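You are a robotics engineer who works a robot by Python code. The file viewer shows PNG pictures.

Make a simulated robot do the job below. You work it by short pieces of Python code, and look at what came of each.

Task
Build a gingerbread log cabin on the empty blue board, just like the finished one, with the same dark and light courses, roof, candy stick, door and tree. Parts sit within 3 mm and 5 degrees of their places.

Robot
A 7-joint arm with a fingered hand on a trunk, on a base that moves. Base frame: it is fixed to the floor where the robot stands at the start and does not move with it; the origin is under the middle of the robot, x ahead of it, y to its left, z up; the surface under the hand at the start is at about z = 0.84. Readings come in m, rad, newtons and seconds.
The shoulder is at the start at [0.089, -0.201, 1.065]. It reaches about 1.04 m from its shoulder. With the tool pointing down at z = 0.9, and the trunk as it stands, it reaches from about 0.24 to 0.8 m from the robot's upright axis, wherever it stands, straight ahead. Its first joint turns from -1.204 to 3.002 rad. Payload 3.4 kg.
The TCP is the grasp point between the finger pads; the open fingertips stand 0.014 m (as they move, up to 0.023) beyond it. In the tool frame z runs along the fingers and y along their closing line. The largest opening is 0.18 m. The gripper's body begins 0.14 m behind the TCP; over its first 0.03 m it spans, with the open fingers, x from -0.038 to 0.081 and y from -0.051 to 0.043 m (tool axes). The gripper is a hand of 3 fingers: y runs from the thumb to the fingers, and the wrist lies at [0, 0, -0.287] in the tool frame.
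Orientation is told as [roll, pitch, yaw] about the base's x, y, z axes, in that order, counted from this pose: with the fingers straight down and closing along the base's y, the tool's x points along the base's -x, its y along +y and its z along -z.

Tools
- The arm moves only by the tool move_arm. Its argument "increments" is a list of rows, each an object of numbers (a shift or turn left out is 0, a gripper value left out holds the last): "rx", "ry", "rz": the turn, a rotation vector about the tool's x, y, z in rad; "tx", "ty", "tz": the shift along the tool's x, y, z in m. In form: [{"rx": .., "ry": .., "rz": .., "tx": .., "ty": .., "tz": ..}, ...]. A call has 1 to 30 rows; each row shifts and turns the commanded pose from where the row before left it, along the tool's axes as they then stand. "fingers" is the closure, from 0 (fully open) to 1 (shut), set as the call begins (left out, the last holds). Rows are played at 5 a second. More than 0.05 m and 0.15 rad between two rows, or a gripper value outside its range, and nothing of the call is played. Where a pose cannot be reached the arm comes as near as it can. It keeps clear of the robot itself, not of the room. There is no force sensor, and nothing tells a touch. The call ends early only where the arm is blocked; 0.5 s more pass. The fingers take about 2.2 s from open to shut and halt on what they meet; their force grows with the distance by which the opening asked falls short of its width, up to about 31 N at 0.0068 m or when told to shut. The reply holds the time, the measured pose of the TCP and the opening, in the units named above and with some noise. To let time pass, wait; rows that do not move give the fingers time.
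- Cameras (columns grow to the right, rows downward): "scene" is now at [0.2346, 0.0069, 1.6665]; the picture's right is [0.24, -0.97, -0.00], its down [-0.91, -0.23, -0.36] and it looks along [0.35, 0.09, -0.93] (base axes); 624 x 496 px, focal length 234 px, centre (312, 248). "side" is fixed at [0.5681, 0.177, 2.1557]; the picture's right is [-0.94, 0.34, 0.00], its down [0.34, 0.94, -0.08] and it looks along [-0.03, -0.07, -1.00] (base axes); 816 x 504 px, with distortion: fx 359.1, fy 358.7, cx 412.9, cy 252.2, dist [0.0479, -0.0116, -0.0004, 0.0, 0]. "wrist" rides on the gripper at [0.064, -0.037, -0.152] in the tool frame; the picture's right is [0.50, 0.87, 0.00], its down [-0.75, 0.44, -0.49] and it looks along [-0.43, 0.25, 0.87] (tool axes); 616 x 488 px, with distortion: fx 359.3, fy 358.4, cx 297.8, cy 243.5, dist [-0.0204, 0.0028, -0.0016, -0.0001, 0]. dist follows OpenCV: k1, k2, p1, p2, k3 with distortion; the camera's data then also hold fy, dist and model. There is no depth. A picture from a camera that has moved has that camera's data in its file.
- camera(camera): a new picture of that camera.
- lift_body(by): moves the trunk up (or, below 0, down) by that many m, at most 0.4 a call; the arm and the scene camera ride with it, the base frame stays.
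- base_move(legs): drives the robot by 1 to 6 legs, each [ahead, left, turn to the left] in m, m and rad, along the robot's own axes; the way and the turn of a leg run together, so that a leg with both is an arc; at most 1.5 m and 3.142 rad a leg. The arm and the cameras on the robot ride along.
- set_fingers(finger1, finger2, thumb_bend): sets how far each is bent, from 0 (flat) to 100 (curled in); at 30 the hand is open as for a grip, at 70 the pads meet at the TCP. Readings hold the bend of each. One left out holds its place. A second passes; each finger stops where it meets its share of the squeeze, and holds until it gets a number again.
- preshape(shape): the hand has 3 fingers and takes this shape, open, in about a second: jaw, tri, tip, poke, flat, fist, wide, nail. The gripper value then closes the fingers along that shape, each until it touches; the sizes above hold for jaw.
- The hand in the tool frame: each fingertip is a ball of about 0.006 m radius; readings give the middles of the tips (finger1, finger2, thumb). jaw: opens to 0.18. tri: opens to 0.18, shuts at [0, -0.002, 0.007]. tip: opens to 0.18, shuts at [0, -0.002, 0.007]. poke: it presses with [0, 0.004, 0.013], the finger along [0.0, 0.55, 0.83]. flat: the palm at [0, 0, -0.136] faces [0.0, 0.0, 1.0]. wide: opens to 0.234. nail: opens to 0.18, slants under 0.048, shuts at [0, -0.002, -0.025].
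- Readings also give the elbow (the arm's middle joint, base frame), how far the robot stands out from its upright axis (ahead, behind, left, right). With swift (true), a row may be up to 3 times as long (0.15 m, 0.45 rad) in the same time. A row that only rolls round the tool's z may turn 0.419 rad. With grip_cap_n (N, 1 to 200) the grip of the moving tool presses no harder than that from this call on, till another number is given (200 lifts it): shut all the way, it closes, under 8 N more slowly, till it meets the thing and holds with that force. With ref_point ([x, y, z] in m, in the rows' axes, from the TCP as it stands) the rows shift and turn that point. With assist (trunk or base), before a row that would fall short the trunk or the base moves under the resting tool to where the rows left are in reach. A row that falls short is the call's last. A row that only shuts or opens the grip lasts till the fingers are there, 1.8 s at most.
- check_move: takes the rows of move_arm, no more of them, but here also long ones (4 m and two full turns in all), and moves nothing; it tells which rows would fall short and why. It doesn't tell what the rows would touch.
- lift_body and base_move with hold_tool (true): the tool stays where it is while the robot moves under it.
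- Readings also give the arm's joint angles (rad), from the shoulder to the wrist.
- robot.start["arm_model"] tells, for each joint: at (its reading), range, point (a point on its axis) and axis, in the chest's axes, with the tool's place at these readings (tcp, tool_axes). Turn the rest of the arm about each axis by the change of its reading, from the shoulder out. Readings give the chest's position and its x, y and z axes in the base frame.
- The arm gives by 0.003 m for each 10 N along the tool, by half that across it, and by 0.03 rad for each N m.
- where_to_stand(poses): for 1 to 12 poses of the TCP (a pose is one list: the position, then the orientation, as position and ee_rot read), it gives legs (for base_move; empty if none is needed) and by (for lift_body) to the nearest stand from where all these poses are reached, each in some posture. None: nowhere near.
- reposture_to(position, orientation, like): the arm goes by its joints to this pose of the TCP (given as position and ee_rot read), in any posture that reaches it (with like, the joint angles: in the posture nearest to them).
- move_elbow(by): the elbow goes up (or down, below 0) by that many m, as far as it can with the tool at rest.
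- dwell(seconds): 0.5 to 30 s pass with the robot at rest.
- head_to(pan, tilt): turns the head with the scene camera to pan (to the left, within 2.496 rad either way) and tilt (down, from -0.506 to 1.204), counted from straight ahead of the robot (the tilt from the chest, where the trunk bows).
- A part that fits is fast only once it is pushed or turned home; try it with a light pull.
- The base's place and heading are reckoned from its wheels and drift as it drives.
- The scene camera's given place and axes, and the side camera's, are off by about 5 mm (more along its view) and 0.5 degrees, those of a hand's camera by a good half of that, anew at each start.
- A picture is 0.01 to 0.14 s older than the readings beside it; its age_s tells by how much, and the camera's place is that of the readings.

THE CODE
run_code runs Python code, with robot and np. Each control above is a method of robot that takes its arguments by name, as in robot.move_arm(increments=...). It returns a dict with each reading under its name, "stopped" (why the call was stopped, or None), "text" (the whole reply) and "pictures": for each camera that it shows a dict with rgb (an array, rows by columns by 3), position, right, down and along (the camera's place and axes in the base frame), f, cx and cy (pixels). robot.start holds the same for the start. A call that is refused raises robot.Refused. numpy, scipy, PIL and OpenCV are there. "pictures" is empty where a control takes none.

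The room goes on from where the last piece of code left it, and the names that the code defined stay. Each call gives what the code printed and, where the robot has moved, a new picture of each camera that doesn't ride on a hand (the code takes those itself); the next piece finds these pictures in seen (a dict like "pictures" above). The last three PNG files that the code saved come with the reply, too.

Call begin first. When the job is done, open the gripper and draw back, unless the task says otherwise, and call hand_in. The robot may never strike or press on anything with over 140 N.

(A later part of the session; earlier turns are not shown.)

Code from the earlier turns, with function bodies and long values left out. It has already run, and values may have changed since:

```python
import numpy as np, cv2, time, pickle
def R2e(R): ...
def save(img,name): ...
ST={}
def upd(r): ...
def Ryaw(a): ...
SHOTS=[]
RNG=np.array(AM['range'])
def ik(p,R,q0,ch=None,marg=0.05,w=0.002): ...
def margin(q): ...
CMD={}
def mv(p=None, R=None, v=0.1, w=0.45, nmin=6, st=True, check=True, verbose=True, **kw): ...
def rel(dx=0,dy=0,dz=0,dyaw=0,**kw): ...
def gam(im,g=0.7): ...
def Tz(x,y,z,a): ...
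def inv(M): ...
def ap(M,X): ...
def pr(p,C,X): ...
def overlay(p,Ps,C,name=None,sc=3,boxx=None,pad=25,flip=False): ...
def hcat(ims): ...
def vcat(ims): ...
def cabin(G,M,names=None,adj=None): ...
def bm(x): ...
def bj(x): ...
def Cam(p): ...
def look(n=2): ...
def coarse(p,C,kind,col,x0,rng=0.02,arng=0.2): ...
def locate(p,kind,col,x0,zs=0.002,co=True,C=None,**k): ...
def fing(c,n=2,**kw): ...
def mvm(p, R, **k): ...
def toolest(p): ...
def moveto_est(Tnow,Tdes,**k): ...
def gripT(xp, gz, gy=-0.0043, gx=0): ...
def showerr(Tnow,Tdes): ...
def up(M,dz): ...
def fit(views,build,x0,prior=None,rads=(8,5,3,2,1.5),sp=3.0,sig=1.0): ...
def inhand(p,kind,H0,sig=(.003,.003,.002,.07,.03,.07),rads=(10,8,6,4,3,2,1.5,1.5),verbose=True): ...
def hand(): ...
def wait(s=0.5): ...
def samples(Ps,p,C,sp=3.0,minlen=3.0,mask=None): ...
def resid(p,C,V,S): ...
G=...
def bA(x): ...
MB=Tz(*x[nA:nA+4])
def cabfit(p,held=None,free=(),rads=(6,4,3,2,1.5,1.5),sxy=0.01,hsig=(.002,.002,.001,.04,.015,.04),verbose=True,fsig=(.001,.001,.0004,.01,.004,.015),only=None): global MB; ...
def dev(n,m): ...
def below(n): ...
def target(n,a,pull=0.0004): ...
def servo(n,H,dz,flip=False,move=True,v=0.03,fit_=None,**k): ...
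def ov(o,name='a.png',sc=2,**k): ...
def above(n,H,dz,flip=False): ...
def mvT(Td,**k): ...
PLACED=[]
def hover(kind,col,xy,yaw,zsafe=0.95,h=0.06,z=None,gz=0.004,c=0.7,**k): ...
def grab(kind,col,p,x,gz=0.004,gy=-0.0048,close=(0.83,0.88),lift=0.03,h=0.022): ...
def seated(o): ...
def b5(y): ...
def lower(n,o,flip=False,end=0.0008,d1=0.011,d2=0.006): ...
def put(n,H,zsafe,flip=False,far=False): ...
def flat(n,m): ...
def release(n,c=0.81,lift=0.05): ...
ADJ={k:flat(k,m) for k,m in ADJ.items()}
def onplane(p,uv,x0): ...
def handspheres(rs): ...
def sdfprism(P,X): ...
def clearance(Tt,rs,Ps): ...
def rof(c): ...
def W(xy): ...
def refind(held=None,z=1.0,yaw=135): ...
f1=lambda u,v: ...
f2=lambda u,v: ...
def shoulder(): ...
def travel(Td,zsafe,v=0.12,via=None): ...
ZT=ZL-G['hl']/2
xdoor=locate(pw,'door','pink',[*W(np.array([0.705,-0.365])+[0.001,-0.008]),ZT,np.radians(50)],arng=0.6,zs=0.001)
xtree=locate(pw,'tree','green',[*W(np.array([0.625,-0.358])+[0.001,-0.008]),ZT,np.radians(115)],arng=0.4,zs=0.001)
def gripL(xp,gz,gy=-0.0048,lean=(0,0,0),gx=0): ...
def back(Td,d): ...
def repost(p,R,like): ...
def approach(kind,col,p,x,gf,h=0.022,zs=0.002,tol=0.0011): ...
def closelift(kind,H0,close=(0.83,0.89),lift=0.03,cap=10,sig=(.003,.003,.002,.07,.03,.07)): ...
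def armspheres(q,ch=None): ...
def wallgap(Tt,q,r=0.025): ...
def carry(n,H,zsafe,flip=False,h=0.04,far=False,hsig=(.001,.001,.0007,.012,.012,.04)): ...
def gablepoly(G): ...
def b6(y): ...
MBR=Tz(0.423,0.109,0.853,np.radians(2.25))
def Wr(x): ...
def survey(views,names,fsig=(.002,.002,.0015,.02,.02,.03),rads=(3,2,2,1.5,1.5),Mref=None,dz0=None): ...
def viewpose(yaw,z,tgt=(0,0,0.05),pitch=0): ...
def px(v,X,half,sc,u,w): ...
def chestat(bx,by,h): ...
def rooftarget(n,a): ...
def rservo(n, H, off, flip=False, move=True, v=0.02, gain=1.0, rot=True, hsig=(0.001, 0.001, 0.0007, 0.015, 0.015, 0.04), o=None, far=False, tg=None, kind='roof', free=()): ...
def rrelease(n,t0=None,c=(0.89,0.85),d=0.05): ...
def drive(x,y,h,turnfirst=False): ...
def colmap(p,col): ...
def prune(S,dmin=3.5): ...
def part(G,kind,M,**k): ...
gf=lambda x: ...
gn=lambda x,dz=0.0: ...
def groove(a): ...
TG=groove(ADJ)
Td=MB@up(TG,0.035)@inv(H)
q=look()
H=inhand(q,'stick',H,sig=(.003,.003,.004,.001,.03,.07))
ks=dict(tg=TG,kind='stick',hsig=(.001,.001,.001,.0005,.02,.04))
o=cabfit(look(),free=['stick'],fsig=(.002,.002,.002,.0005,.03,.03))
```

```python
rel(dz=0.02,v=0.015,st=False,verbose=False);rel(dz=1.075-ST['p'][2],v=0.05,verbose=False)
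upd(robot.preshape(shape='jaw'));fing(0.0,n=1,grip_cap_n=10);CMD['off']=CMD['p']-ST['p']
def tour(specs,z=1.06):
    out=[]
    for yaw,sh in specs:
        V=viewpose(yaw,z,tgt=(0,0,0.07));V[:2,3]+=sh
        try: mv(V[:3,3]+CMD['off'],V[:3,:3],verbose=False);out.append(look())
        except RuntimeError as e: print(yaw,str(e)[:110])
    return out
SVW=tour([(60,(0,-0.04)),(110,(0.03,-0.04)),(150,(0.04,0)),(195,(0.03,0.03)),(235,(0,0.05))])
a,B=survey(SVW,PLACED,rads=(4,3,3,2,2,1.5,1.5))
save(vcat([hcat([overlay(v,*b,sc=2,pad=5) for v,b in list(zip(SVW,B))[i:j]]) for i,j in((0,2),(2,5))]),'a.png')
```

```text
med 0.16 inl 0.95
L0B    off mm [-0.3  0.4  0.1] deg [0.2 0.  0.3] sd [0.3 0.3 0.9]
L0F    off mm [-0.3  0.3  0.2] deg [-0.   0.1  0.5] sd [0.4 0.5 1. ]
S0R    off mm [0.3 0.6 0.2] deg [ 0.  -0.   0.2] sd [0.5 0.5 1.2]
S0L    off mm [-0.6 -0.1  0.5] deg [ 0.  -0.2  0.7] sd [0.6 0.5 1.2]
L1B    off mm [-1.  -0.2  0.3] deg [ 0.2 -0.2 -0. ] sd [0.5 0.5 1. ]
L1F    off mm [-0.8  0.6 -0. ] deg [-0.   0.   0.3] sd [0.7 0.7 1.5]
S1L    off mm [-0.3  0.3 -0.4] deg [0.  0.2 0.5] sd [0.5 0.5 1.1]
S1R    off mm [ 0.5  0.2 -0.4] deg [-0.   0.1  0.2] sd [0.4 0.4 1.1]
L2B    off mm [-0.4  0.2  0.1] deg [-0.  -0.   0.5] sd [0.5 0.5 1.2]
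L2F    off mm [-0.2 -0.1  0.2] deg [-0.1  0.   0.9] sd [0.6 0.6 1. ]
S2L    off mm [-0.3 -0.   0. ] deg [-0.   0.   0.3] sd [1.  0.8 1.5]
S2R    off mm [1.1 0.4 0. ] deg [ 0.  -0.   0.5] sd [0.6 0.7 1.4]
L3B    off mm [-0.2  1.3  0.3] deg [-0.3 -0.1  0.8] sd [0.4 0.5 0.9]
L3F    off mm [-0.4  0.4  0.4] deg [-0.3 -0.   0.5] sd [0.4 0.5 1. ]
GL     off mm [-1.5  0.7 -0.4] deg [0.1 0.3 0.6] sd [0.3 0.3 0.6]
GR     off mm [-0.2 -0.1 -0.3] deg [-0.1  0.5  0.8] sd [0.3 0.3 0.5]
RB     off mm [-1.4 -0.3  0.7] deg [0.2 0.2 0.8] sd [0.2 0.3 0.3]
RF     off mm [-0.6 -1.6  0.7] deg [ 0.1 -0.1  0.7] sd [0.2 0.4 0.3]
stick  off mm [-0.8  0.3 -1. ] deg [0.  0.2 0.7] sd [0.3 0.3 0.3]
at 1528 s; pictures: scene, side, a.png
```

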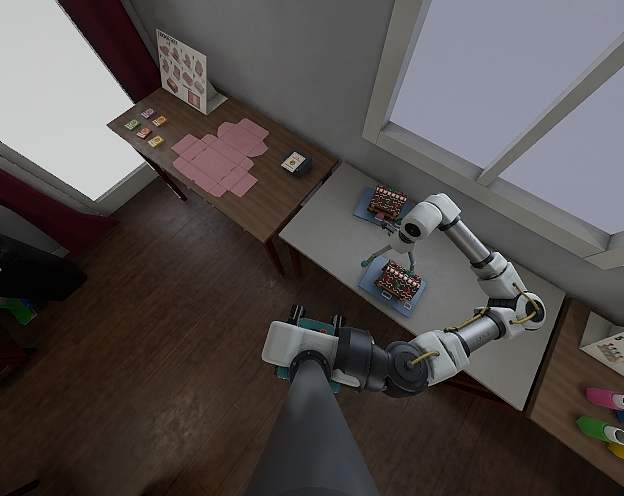

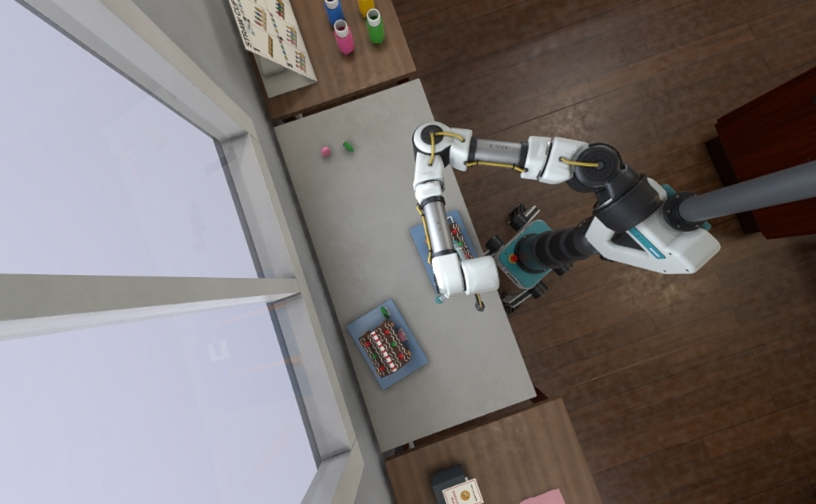

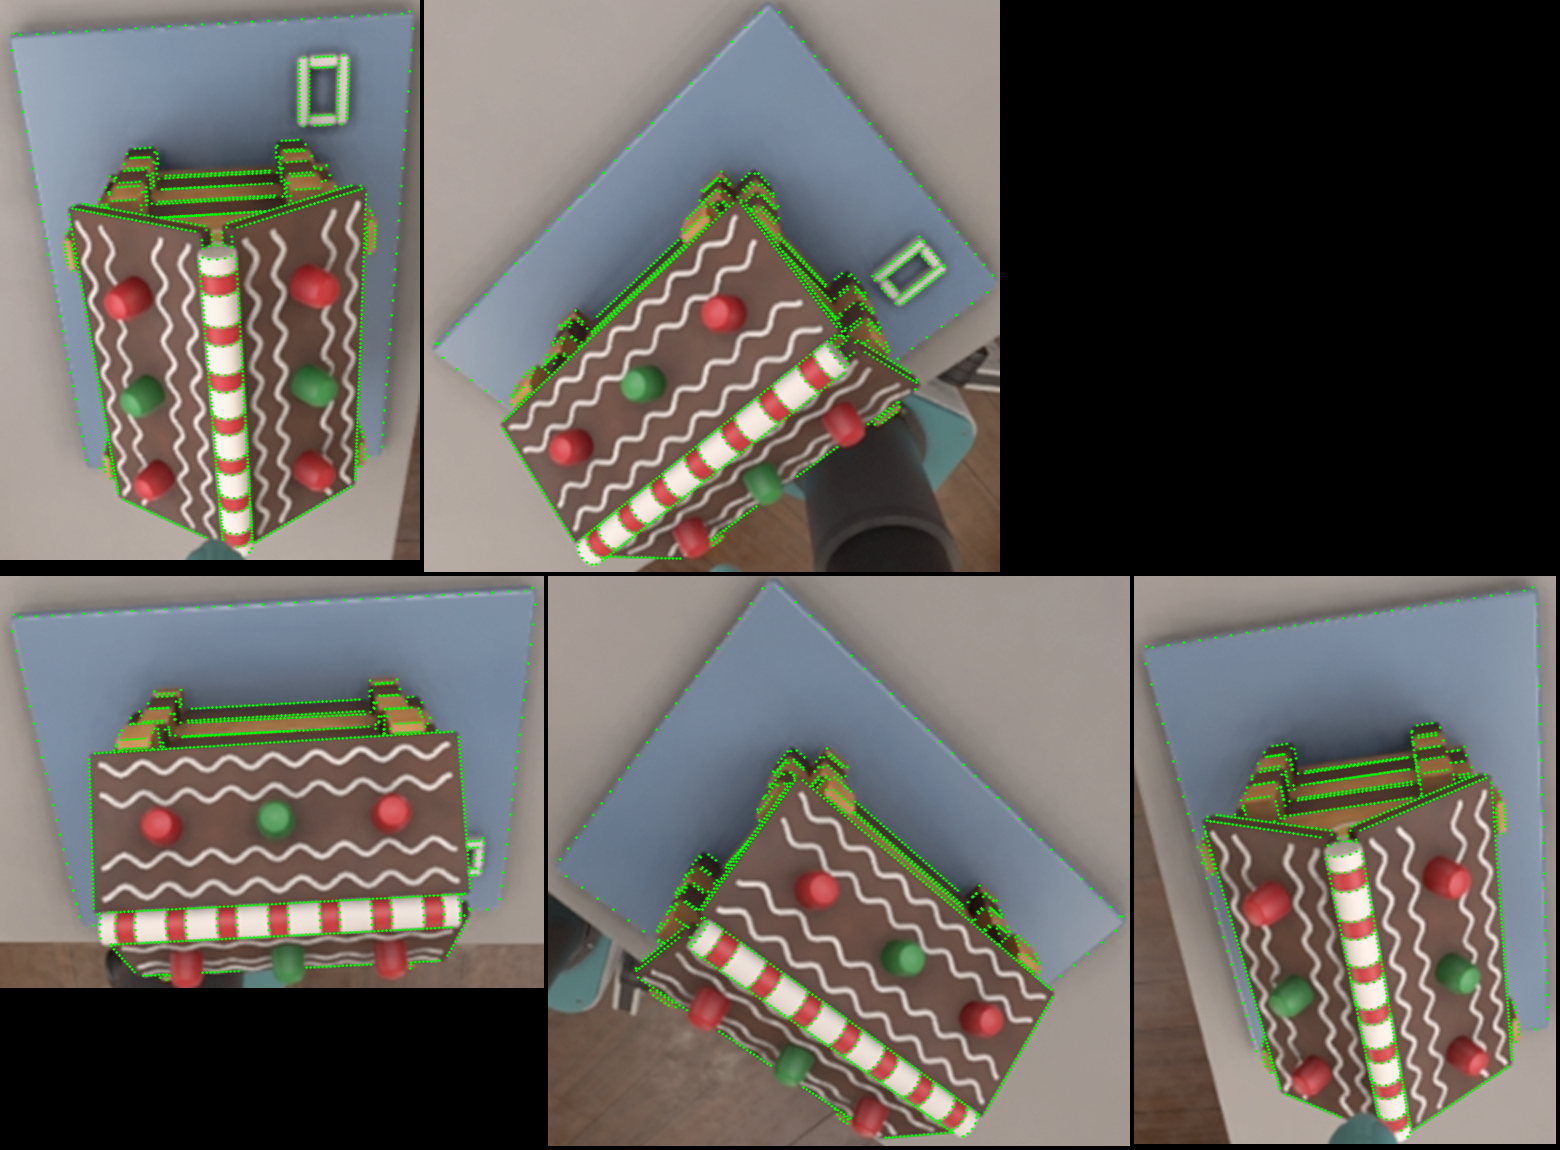

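```python
ADJ.update({k:flat(k,m) for k,m in a.items()})
CAB=cabin(G,np.eye(4),PLACED,ADJ)
for th in(25,30,35,40):
    gd=lambda x,gz=0.032:gripL(x,gz,gy=0.0127,lean=(np.radians(th),0,0))
    xs_=[G['dx'],0,0,-np.pi/2];xd_=Wr(xdoor+[0,0,0,np.pi]);xd_[2]=ZT
    print(th,'slot',[clearance(up(gd(xs_),dz),[0.0254,0.0254,0.016],CAB) for dz in(0,0.012)],'open',clearance(gd(xs_),[0.033,0.033,0.016],CAB),'pick',clearance(gd(xd_),[0.034,0.034,0.016],part(G,'tree',Tz(*Wr(xtree)))),'thumb-door',clearance(gd(xd_),[0.2,0.2,0.016],part(G,'door',Tz(*xd_))))
for ln in(0,10,20):
    gt=lambda x:gripL(x,0.021,gy=-0.0042,lean=(0,np.radians(-ln),0));xs_=[G['tx'],G['ty'],0,np.pi/2]
    print(ln,[clearance(up(gt(xs_),dz),r,CAB) for dz,r in((0,0.016),(0.012,0.016),(0,0.027),(0.04,0.027))])
mv([0.47,0.06,1.13]+CMD['off'],Ryaw(np.radians(170)),verbose=False)
drive(0.054,-0.03,0.8)
o=refind(z=1.10)
```

```text
25 slot [(-1.2, 'GL', array([ 47.,  27., -51.])), (0.2, 'GL', array([ 44.,  25., -44.]))] open (-6.7, 'GL', array([ 47.,  27., -36.])) pick (27.5, 'tree', array([-40.,  17.,  -8.])) thumb-door (14.2, 'door', array([  0., -16.,   7.]))
30 slot [(2.9, 'GL', array([ 44.,  25., -44.])), (3.0, 'GL', array([ 41.,  23., -36.]))] open (-2.9, 'GL', array([ 47.,  27., -36.])) pick (26.7, 'tree', array([-40.,  17.,  -8.])) thumb-door (13.0, 'door', array([  0., -16.,   7.]))
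35 slot [(6.0, 'GL', array([ 41.,  23., -36.])), (6.0, 'GL', array([ 41.,  23., -36.]))] open (0.3, 'GL', array([ 44.,  25., -29.])) pick (25.6, 'tree', array([-51.,  30., -44.])) thumb-door (11.7, 'door', array([  0., -16.,   7.]))
40 slot [(5.4, 'sock', array([  0., -16.,   7.])), (8.4, 'GL', array([ 37.,  22., -29.]))] open (3.3, 'GL', array([ 44.,  25., -29.])) pick (22.0, 'tree', array([-51.,  30., -44.])) thumb-door (10.2, 'door', array([  0., -16.,   7.]))
0 [(4.6, 'GR', array([-36.,  21., -44.])), (3.4, 'GR', array([-32.,  19., -36.])), (8.4, 'S0R', array([-29.,  10.,   2.])), (0.6, 'GR', array([-34.,  13.,  -8.]))]
10 [(4.5, 'sock', array([14.,  8.,  7.])), (7.1, 'GR', array([-36.,  21., -44.])), (6.7, 'sock', array([23., 14.,  7.])), (1.8, 'GR', array([-34.,  13.,  -8.]))]
20 [(2.1, 'sock', array([14.,  8.,  7.])), (9.3, 'RF', array([-32.,  19., -36.])), (3.7, 'sock', array([23., 14.,  7.])), (4.4, 'GR', array([-29.,  10.,   2.]))]
base [0.0519, -0.0337, 0.773] tcp [ 0.5837 -0.0283  1.1308] settle 10 chest [0.0621, -0.0326, 1.3024]
at [0.4401 0.1195 1.0994] cmd-meas [ 1.3 -1.6  0.6] [ 0.08 -0.16  0.24] q [ 1.49  0.92 -1.24  2.1  -1.49  1.82  1.18] ns 4
cab [0.4258 0.1148 0.8533] yaw 2.57 tilt [ 0.05 -0.06] med 0.14 inl 0.97 n 496
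at 1546 s; pictures: scene, side
```

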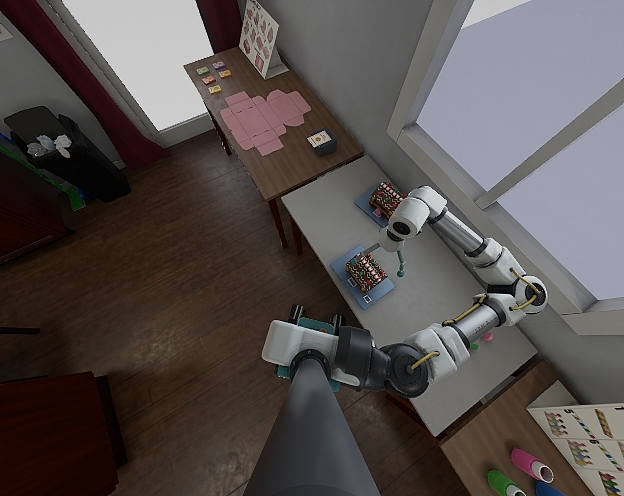

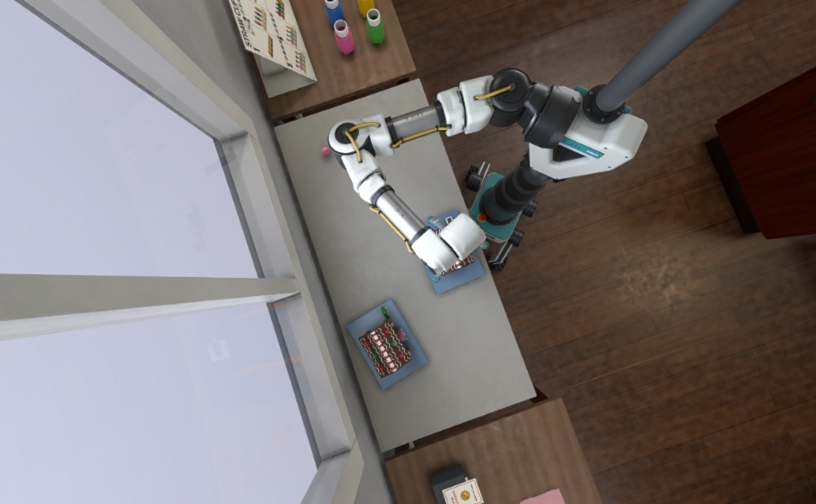

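```python
import inspect,glob,os
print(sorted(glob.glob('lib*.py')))
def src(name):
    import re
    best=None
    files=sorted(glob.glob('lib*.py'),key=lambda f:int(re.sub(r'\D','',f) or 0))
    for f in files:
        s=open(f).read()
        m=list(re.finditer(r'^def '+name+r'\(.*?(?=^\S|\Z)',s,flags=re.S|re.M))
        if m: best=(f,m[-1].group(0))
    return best
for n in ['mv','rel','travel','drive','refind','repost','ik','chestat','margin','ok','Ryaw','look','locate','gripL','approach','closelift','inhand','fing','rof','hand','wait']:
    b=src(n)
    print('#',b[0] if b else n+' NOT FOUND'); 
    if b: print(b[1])
```

```text
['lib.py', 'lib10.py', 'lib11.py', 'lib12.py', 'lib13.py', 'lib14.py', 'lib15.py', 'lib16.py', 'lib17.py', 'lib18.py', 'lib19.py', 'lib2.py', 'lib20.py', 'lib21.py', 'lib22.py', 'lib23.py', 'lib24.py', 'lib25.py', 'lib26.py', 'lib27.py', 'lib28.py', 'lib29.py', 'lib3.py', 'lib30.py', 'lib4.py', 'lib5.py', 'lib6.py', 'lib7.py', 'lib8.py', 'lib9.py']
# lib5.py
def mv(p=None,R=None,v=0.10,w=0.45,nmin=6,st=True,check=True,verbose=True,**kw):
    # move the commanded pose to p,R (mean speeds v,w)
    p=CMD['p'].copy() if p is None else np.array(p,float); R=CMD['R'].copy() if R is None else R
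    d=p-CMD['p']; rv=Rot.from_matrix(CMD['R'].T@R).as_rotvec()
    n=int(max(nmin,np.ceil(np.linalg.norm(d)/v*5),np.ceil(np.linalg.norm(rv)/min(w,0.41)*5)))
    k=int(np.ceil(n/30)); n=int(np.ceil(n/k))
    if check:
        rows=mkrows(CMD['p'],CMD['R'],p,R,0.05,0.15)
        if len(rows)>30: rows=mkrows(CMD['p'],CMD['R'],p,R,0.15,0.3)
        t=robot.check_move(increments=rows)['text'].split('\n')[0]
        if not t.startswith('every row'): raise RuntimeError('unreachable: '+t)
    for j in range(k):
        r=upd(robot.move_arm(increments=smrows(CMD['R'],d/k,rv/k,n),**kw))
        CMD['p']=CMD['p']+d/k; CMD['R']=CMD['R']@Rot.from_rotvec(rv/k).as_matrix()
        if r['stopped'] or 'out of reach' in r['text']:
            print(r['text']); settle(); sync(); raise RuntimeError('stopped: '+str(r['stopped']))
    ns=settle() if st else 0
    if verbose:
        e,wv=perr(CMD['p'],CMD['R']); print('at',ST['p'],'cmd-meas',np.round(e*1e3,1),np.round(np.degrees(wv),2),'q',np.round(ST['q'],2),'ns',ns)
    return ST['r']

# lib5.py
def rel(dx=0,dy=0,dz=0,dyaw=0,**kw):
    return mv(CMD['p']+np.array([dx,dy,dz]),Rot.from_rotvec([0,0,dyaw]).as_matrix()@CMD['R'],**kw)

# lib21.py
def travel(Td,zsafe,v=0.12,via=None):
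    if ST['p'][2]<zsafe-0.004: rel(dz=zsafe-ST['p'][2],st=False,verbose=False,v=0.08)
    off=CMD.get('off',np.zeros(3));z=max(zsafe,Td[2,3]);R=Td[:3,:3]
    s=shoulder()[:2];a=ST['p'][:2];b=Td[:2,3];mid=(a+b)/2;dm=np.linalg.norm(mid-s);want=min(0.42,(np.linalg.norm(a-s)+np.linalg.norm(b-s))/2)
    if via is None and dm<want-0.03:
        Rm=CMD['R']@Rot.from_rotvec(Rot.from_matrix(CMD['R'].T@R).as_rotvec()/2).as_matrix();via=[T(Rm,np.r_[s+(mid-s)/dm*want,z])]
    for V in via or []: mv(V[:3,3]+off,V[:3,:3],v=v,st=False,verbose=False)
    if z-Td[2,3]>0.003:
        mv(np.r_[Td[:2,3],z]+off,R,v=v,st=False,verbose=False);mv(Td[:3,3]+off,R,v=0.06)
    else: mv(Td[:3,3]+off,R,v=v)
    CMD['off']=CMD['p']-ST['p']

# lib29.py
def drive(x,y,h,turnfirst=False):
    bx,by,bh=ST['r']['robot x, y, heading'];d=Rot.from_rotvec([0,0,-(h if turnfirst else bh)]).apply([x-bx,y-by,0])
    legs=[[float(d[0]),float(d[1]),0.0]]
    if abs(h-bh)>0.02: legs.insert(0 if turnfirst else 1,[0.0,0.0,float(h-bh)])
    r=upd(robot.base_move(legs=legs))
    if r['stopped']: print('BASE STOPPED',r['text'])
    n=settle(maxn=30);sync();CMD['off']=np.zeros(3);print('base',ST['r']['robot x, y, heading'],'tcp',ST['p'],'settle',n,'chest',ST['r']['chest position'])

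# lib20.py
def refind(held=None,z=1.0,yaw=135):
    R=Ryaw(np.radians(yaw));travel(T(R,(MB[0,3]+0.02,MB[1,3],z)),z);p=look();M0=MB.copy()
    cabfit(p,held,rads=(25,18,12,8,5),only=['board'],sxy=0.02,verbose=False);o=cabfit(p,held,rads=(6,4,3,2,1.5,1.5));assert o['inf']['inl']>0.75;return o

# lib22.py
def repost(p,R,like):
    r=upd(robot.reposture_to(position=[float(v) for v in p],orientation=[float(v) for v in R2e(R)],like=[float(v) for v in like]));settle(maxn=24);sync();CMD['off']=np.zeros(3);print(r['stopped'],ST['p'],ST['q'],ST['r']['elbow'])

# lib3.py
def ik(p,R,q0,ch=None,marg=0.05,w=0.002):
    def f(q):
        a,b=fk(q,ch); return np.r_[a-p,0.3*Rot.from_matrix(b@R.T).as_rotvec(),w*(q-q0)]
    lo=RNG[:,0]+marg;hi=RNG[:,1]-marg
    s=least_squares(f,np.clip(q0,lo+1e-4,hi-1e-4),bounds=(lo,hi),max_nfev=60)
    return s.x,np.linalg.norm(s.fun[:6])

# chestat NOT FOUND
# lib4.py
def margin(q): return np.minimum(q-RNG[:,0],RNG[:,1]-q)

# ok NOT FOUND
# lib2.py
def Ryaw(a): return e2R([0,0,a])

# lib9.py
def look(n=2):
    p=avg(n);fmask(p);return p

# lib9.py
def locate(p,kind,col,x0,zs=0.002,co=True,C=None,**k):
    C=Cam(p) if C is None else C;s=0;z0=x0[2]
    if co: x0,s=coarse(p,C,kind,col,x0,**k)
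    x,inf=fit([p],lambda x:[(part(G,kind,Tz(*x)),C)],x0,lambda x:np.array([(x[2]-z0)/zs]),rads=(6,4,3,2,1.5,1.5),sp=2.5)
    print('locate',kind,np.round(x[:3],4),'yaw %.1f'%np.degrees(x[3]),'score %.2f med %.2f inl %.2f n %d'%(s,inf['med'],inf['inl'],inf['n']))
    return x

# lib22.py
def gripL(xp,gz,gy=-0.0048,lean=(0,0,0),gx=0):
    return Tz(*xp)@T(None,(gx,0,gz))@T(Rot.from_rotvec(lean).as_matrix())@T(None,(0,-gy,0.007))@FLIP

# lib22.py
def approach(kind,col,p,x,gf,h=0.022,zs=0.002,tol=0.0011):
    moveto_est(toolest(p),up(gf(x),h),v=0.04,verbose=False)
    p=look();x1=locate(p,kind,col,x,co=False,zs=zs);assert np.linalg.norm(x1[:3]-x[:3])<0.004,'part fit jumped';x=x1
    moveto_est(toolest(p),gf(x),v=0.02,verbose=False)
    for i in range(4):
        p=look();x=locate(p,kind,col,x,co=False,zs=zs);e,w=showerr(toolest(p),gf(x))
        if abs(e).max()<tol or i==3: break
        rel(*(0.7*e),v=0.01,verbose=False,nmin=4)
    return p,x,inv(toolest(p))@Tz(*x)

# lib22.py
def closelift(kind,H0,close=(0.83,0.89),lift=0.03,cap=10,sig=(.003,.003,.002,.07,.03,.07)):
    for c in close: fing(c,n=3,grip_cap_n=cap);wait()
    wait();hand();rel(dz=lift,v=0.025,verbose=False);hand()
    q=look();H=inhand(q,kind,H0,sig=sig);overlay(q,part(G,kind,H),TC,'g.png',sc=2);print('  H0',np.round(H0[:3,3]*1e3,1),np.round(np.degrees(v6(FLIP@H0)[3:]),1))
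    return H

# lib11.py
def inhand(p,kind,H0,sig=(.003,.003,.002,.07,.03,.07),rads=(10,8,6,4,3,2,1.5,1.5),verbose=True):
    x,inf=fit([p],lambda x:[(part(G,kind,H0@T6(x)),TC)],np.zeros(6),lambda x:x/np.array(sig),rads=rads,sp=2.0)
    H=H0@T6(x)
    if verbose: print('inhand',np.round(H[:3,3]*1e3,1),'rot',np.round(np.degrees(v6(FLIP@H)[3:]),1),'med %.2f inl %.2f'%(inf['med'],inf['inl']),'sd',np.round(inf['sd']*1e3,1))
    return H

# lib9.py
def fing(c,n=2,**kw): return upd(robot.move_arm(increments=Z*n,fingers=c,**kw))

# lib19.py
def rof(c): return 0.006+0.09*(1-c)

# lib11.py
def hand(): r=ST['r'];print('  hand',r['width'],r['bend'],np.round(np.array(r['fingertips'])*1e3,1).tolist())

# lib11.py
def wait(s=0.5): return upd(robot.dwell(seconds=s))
at 1546 s; pictures: none, as the robot has not moved
```

```python
r=robot.camera(camera='side');p=r['pictures']['side']
from PIL import Image
Image.fromarray(p['rgb']).save('s.png')
r=robot.camera(camera='wrist');Image.fromarray(r['pictures']['wrist']['rgb']).save('w.png')
r=robot.camera(camera='scene');Image.fromarray(r['pictures']['scene']['rgb']).save('sc.png')
print(xdoor,xtree,Wr(xdoor),Wr(xtree),MBR)
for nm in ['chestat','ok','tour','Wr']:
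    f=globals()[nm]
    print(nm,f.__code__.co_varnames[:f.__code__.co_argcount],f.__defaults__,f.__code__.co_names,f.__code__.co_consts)
```

```text
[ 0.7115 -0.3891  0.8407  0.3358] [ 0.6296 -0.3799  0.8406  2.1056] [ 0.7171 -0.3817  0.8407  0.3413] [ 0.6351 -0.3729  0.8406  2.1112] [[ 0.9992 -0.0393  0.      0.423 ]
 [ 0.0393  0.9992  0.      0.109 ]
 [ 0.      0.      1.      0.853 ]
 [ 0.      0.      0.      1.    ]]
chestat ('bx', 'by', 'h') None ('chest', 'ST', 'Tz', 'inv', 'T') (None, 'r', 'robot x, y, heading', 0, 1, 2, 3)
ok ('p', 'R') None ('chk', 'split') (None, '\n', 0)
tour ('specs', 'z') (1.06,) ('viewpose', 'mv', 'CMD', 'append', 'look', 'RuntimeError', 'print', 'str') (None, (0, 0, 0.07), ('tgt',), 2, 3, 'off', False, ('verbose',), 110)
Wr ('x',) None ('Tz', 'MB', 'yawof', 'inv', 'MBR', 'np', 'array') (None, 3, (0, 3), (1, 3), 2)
at 1546 s; pictures: s.png, w.png, sc.png
```

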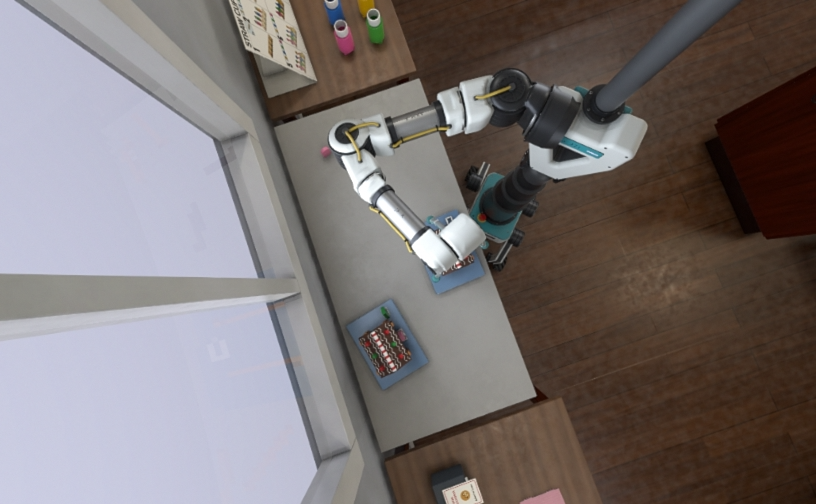

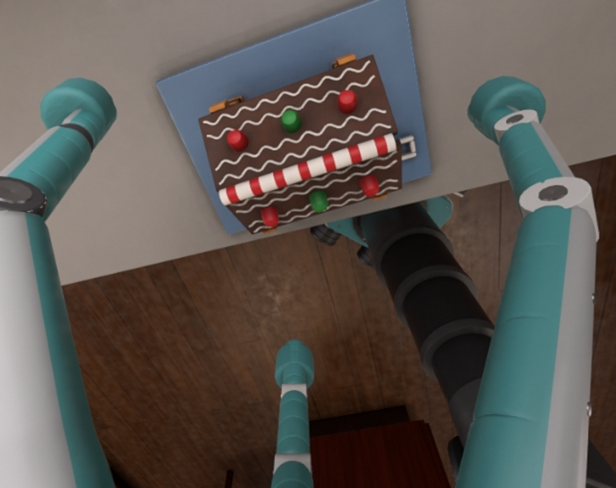

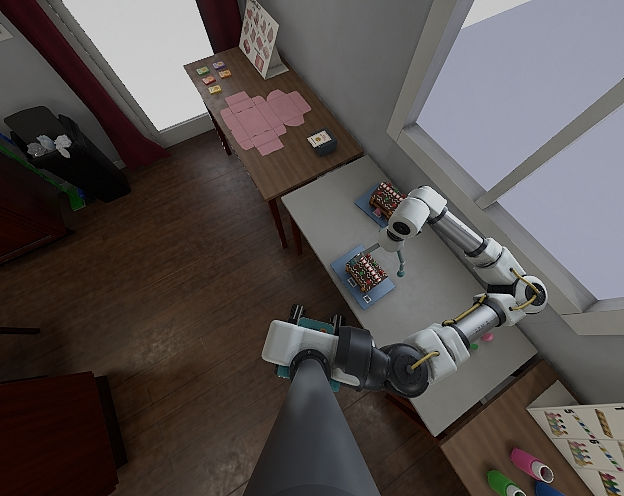

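```python
print(len(SHOTS),list(SHOTS[0].keys()))
def crops(pos,rad=0.045,maxn=12,minang=15):
    L=[]
    for i,s in enumerate(SHOTS):
        try:
            C=Cam(s)
        except Exception as e: continue
        X=ap(inv(C),np.array([pos]))[0]
        if X[2]<0.05: continue
        if abs(X[0]/X[2])>0.75 or abs(X[1]/X[2])>0.6: continue
        uv=pr(s,C,np.array([pos]))[0];d=C[:3,3]-pos
        L.append((np.linalg.norm(d),i,uv,np.degrees(np.arctan2(d[1],d[0])),np.degrees(np.arcsin(d[2]/np.linalg.norm(d))),X[2]))
    L.sort(key=lambda t:t[0]*(1/np.cos(np.radians(min(t[4],80)))));out=[]
    for t in L:
        if all(abs((t[3]-o[3]+180)%360-180)+abs(t[4]-o[4])>minang for o in out): out.append(t)
        if len(out)>=maxn: break
    ims=[]
    for d,i,uv,az,el,z in out:
        r=int(rad/z*359);im=cv2.getRectSubPix(SHOTS[i]['rgb'],(2*r,2*r),(float(uv[0]),float(uv[1])));im=gam(cv2.resize(im,(240,240),interpolation=cv2.INTER_CUBIC),0.75)
        cv2.putText(im,'%d az%d el%d'%(i,az,el),(3,14),0,0.45,(255,255,0),1);ims.append(im)
    while len(ims)%4: ims.append(np.zeros((240,240,3),np.uint8))
    return np.vstack([np.hstack(ims[i:i+4]) for i in range(0,len(ims),4)])
save(crops(np.array([0.7115,-0.389,0.865]),maxn=8),'a.png')
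save(crops(np.array([0.63,-0.38,0.87]),maxn=8),'b.png')
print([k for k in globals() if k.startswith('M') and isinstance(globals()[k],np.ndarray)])
save(crops(np.array([0.675,0.335,0.88]),rad=0.1,maxn=8),'c.png')
```

```text
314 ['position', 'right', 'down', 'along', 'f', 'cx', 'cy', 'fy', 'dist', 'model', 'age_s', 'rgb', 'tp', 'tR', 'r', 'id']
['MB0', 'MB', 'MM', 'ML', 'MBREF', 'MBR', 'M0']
at 1546 s; pictures: a.png, b.png, c.png
```

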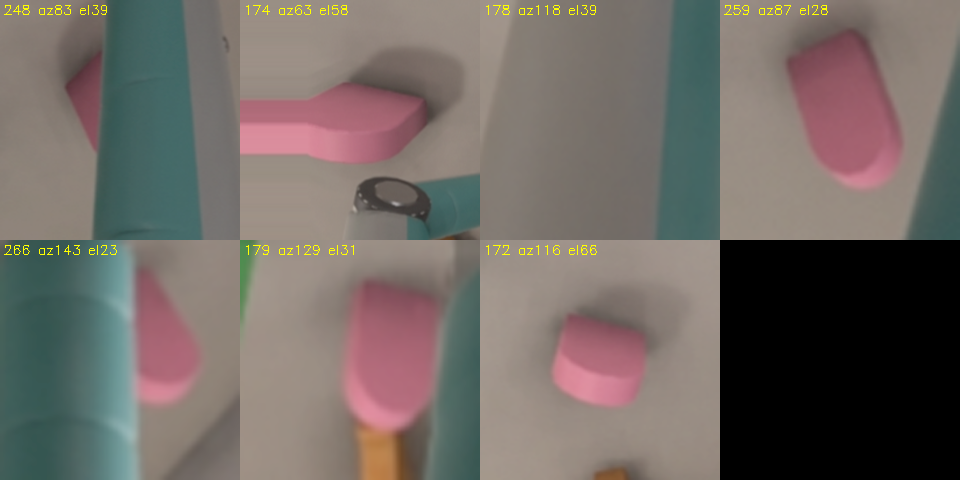

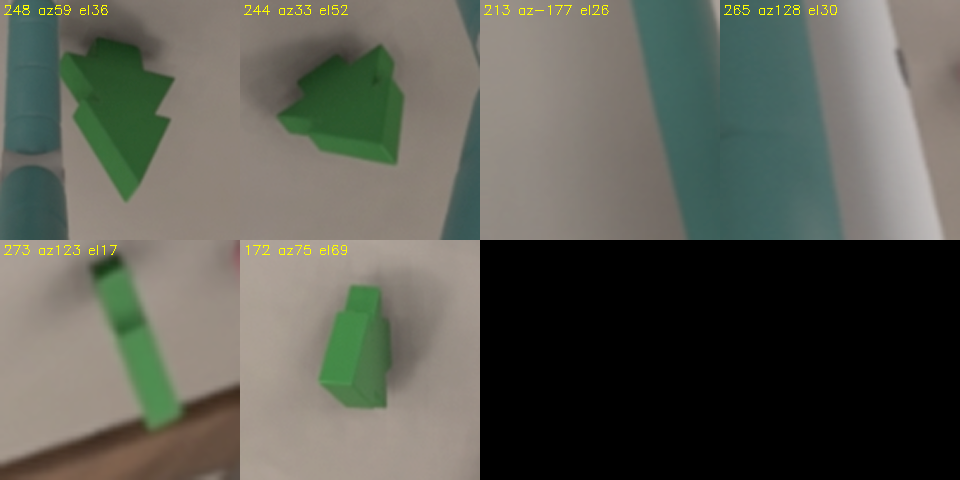

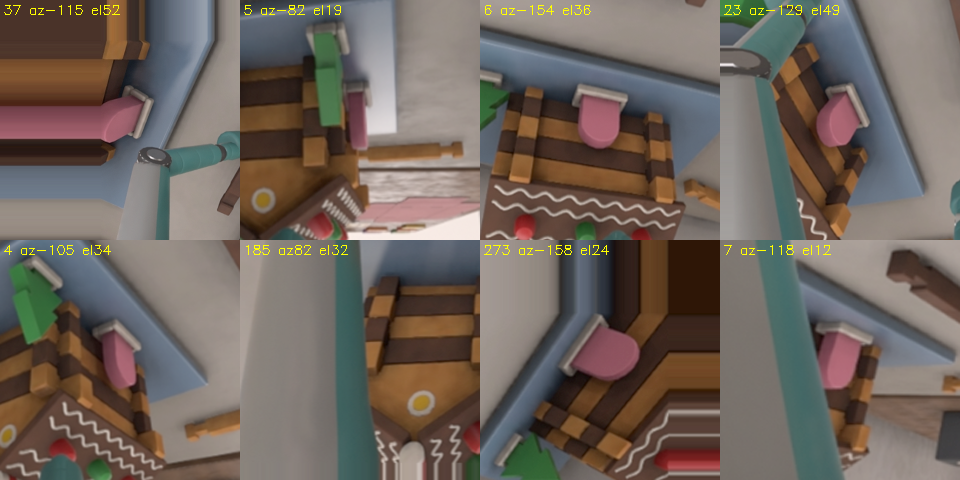

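```python
xd=Wr(xdoor).copy();xd[2]=ZT;xd[3]+=np.pi
def dgrip(th): return lambda x:gripL(x,0.032,gy=0.0127,lean=(np.radians(th),0,0))
rng=np.random.default_rng(0)
def sols(Tt,ch=None,n=14):
    out=[]
    for i in range(n):
        q0=ST['q'] if i==0 else RNG[:,0]+(RNG[:,1]-RNG[:,0])*rng.uniform(0.15,0.85,7)
        q,e=ik(Tt[:3,3],Tt[:3,:3],q0,ch,marg=0.15)
        if e<0.002: out.append((i,np.round(q,2),round(margin(q).min(),2)))
    return out
print(RNG.T)
Tp=dgrip(42)(xd);print(np.round(Tp,3),np.degrees(R2e(Tp[:3,:3])))
for s in sols(Tp): print(s)
H0=inv(Tp)@Tz(*xd);Ts=above('door',H0,0,True);print(np.round(Ts,3),np.degrees(R2e(Ts[:3,:3])))
for st in [(0.052,-0.034,0.773),(-0.25,0.15,0.4),(-0.25,0.0,0.773),(-0.15,-0.1,0.773),(-0.3,0.2,0.0)]:
    print(st)
    for s in sols(Ts,chestat(*st),8): print('  ',s)
```

```text
[[-1.1519 -0.4014 -2.5656  0.0349 -2.8623 -2.0071 -3.002 ]
 [ 2.9671  2.5656  2.5656  2.5133  2.8623  2.0071  3.002 ]]
[[ 0.942  0.249  0.224  0.712]
 [ 0.335 -0.7   -0.631 -0.368]
 [ 0.     0.669 -0.743  0.87 ]
 [ 0.     0.     0.     1.   ]] [  42.        0.     -160.4435]
(0, array([ 1.07,  1.6 , -1.62,  1.72, -2.24,  1.49, -0.8 ]), np.float64(0.52))
(2, array([ 1.89,  0.38,  2.42,  1.71, -0.97,  0.18, -0.74]), np.float64(0.15))
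(3, array([ 1.19, -0.13,  1.84,  1.67, -1.53, -0.66,  0.58]), np.float64(0.28))
(4, array([-0.87,  1.38,  0.23,  2.  ,  0.69, -1.64,  2.55]), np.float64(0.28))
(5, array([ 1.36, -0.07,  2.03,  1.68, -1.7 , -0.46,  0.59]), np.float64(0.34))
(6, array([ 1.02, -0.16,  1.65,  1.68, -1.4 , -0.84,  0.61]), np.float64(0.24))
(7, array([ 0.5 ,  1.61, -1.06,  1.72, -2.23,  1.47, -0.79]), np.float64(0.53))
(8, array([ 1.14,  1.63, -1.91,  2.01,  0.8 , -1.51,  2.68]), np.float64(0.32))
(10, array([ 0.77, -0.18,  1.53,  2.04,  2.15,  1.09, -2.85]), np.float64(0.15))
(11, array([ 0.4 ,  1.63, -1.2 ,  2.02,  0.82, -1.48,  2.71]), np.float64(0.29))
(12, array([ 0.89,  1.63, -1.67,  2.02,  0.81, -1.5 ,  2.69]), np.float64(0.31))
(13, array([ 1.55,  0.05,  2.28,  1.71, -2.13, -0.19,  0.84]), np.float64(0.28))
[[-0.045  0.742  0.669  0.351]
 [ 0.999  0.033  0.031  0.111]
 [ 0.001  0.67  -0.742  0.882]
 [ 0.     0.     0.     1.   ]] [ 42.0614   0.0502 -87.4306]
(0.052, -0.034, 0.773)
   (0, array([ 1.5 ,  0.02, -2.2 ,  2.19, -2.11,  1.86, -0.1 ]), np.float64(0.15))
   (5, array([-0.56, -0.25, -0.74,  2.17, -1.23, -1.5 ,  1.09]), np.float64(0.15))
   (6, array([-0.3 ,  0.03, -0.95,  2.19, -1.03, -1.86,  1.28]), np.float64(0.15))
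   (7, array([ 1.5 ,  0.02, -2.19,  2.19, -2.11,  1.86, -0.1 ]), np.float64(0.15))
(-0.25, 0.15, 0.4)
   (0, array([ 1.81,  0.74, -2.42,  2.1 , -2.59,  1.18, -0.99]), np.float64(0.15))
   (3, array([-0.04, -0.04, -0.15,  2.13, -0.37, -1.42,  0.42]), np.float64(0.37))
   (4, array([-0.02,  0.28, -0.35,  2.16, -0.25, -1.49,  0.75]), np.float64(0.36))
   (5, array([ 0.77,  1.04, -1.5 ,  2.23,  0.11, -1.43,  1.77]), np.float64(0.29))
   (7, array([-0.04, -0.07, -0.13,  2.13, -0.39, -1.41,  0.38]), np.float64(0.33))
(-0.25, 0.0, 0.773)
   (0, array([ 1.8 ,  0.77, -2.42,  2.06, -2.44,  1.33, -0.81]), np.float64(0.15))
   (1, array([ 0.01, -0.25,  0.04,  2.07, -0.65, -1.4 ,  0.51]), np.float64(0.15))
   (2, array([-0.02, -0.  , -0.13,  2.09, -0.54, -1.53,  0.74]), np.float64(0.4))
   (3, array([-0.02, -0.05, -0.1 ,  2.08, -0.56, -1.51,  0.69]), np.float64(0.35))
   (4, array([ 0.18,  0.76, -0.74,  2.17, -0.07, -1.73,  1.54]), np.float64(0.28))
   (6, array([ 0.42,  0.95, -1.06,  2.2 ,  0.08, -1.71,  1.81]), np.float64(0.3))
   (7, array([ 0.01,  0.39, -0.39,  2.13, -0.32, -1.68,  1.13]), np.float64(0.33))
(-0.15, -0.1, 0.773)
   (0, array([ 1.68,  0.44, -2.24,  1.97, -2.28,  1.51, -0.67]), np.float64(0.33))
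   (1, array([ 1.15,  0.69, -1.91,  2.2 ,  0.43, -1.86,  2.38]), np.float64(0.15))
   (3, array([ 1.15,  0.69, -1.91,  2.2 ,  0.43, -1.86,  2.38]), np.float64(0.15))
   (4, array([ 0.03, -0.03, -0.5 ,  1.99, -0.71, -1.69,  1.01]), np.float64(0.32))
   (5, array([ 0.07,  0.11, -0.28,  2.22,  2.63,  1.8 , -2.33]), np.float64(0.21))
(-0.3, 0.2, 0.0)
   (0, array([ 1.16,  0.69, -1.8 ,  1.93,  0.29, -1.16,  1.61]), np.float64(0.59))
   (1, array([ 1.77,  0.4 , -2.32,  1.74, -2.46,  0.85, -1.27]), np.float64(0.24))
   (2, array([ 1.1 ,  0.69, -1.72,  1.92,  0.28, -1.18,  1.56]), np.float64(0.59))
   (4, array([ 1.1 ,  0.69, -1.72,  1.92,  0.28, -1.18,  1.56]), np.float64(0.59))
   (5, array([ 0.47,  0.43, -0.89,  1.88,  0.06, -1.36,  0.92]), np.float64(0.63))
   (7, array([ 0.69,  0.59, -1.2 ,  1.9 ,  0.16, -1.3 ,  1.19]), np.float64(0.61))
at 1546 s; pictures: none, as the robot has not moved
```

```python
q=np.array([1.07,1.6,-1.62,1.72,-2.24,1.49,-0.8]);print(np.round(armspheres(q)[::4],3));print(wallgap(Tp,q))
mv(np.array([0.55,-0.10,1.10]),Ryaw(np.radians(165)),v=0.1)
Tq=back(Tp,0.12);print(Tq[:3,3])
mv(np.array([0.66,-0.25,1.04]),Tp[:3,:3],v=0.08,w=0.3)
print(ST['r']['elbow'])
def sf(f,t=None,**k):
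    kw=dict(finger1=float(f),finger2=float(f))
    if t is not None: kw['thumb_bend']=float(t)
    r=upd(robot.set_fingers(**kw));hand();return r
r=sf(55,65.5);print(r['text'])
p=look();save(p['rgb'],'w.png')
```

```text
[[ 0.647 -0.186  1.082  0.058]
 [ 0.619 -0.291  1.189  0.05 ]]
(0.124, array([ 0.702, -0.204,  1.113]))
at [ 0.5505 -0.0996  1.099 ] cmd-meas [-0.5 -0.4  1. ] [-0.07 -0.04 -0.07] q [ 1.35  1.68 -1.14  2.16 -1.44  1.73 -0.03] ns 2
[ 0.6855 -0.2927  0.9588]
at [ 0.6584 -0.2495  1.0386] cmd-meas [ 1.6 -0.5  1.4] [-0.29 -0.04 -0.02] q [ 1.22  1.54 -1.38  2.02 -2.12  2.   -0.72] ns 3
[0.509, -0.4074, 1.338]
  hand 0.0926 [43.0, 43.0, 35.0] [[58.2, 33.0, 13.9], [-58.6, 32.9, 13.6], [-0.8, -57.5, 14.1]]
clock: 1557.6
position: [0.6584, -0.2494, 1.0386]
ee_rot: [0.728, 0.001, -2.8]
width: 0.0926
shape: fingers
bend: [43.0, 43.0, 35.0]
fingertips: [[0.0582, 0.033, 0.0139], [-0.0586, 0.0329, 0.0136], [-0.0008, -0.0575, 0.0141]]
joint angles: [1.216, 1.545, -1.377, 2.023, -2.119, 2.002, -0.719]
elbow: [0.509, -0.4074, 1.338]
trunk travel left (down, up): [-0.454, 0.089]
robot x, y, heading: [0.052, -0.0337, 0.773]
stands out: [0.437, 0.276, 0.268, 0.663]
chest position: [0.0619, -0.0339, 1.3479]
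chest axes: [[0.7122, 0.702, -0.0057], [-0.702, 0.7122, 0.0061], [0.0083, -0.0003, 1.0]]
head pan, tilt: [0.246, 1.201]
at 1558 s; pictures: scene, side, w.png
```

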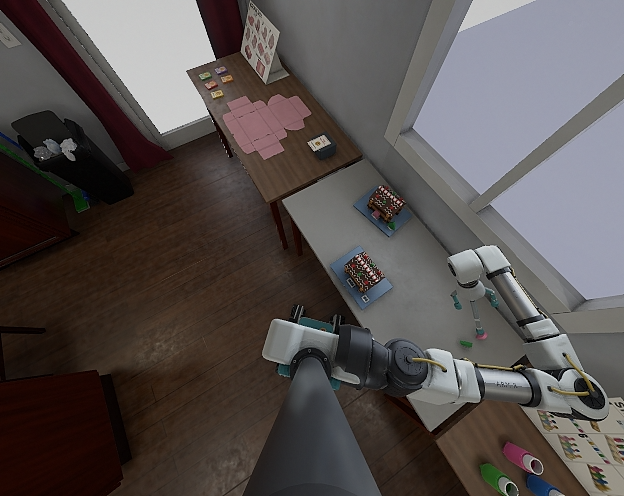

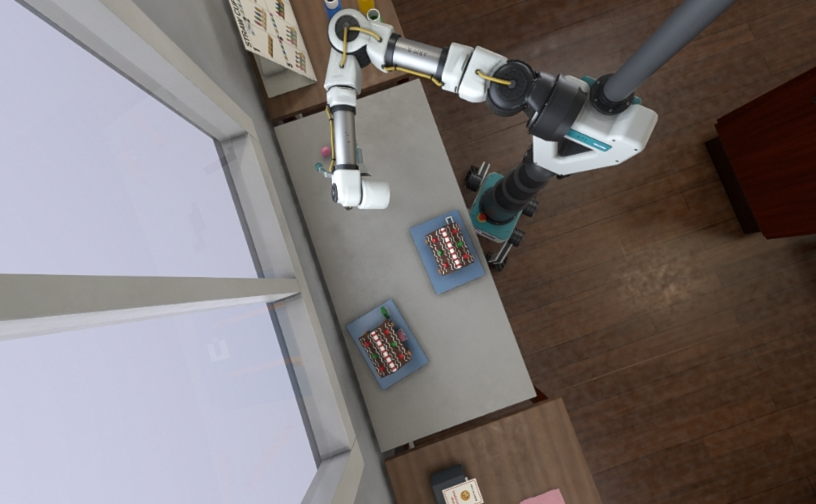

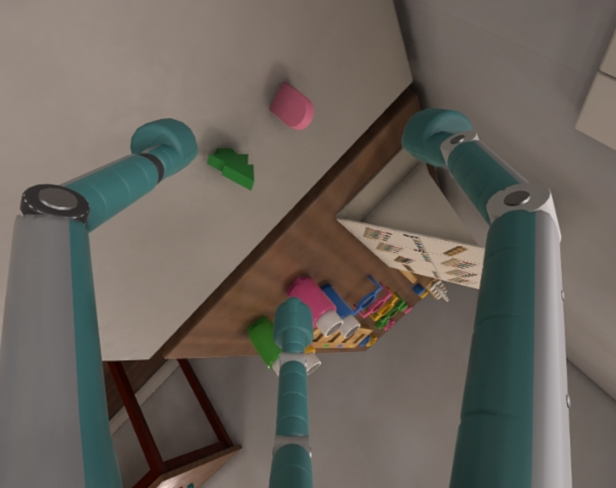

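```python
for i in range(3): wait(0.5);hand()
r=sf(55,65.5)
for i in range(3): wait(0.5);hand()
```

```text
hand 0.0725 [45.0, 45.0, 64.0] [[53.0, 30.7, 13.2], [-52.8, 29.8, 12.8], [-0.2, -39.5, 14.5]]
  hand 0.0582 [48.0, 48.0, 65.0] [[47.0, 27.5, 12.1], [-47.0, 27.2, 12.5], [-0.2, -27.7, 11.6]]
  hand 0.0452 [51.0, 51.0, 65.0] [[40.6, 24.1, 10.2], [-41.8, 23.6, 10.5], [0.2, -19.1, 7.9]]
  hand 0.0371 [55.0, 55.0, 65.0] [[35.7, 19.5, 7.1], [-34.9, 19.8, 6.2], [-0.1, -18.2, 7.1]]
  hand 0.0371 [55.0, 55.0, 65.0] [[35.7, 19.5, 7.1], [-34.9, 19.8, 6.2], [-0.1, -18.2, 7.1]]
  hand 0.0371 [55.0, 55.0, 65.0] [[35.7, 19.5, 7.1], [-34.9, 19.8, 6.2], [-0.1, -18.2, 7.1]]
  hand 0.0371 [55.0, 55.0, 65.0] [[35.7, 19.5, 7.1], [-34.9, 19.8, 6.2], [-0.1, -18.2, 7.1]]
at 1562 s; pictures: scene, side
```

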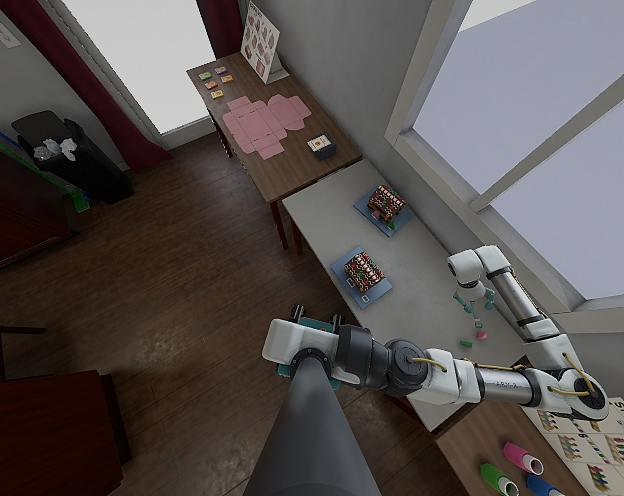

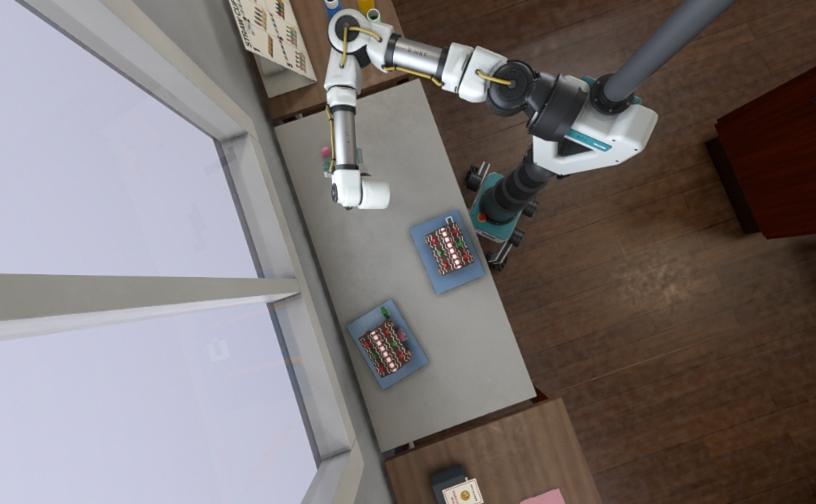

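```python
ims=[]
for t in (70,80,90,100):
    upd(robot.set_fingers(thumb_bend=t))
    for i in range(3): wait(0.5)
    print(t);hand();ims.append(look()['rgb'])
save(np.vstack([np.hstack(ims[:2]),np.hstack(ims[2:])]),'w.png')
```

```text
70
  hand 0.0291 [55.0, 55.0, 70.0] [[35.7, 19.5, 7.1], [-34.9, 19.8, 6.2], [-0.2, -6.8, 7.2]]
80
  hand 0.0216 [55.0, 55.0, 80.0] [[35.7, 19.5, 7.1], [-34.9, 19.8, 6.2], [-0.7, 16.6, -3.9]]
90
  hand 0.0322 [55.0, 55.0, 90.0] [[35.7, 19.5, 7.1], [-34.9, 19.8, 6.2], [-0.7, 36.7, -19.2]]
100
  hand 0.0515 [55.0, 55.0, 100.0] [[35.7, 19.5, 7.1], [-34.9, 19.8, 6.2], [0.5, 52.7, -37.6]]
at 1572 s; pictures: scene, side, w.png
```

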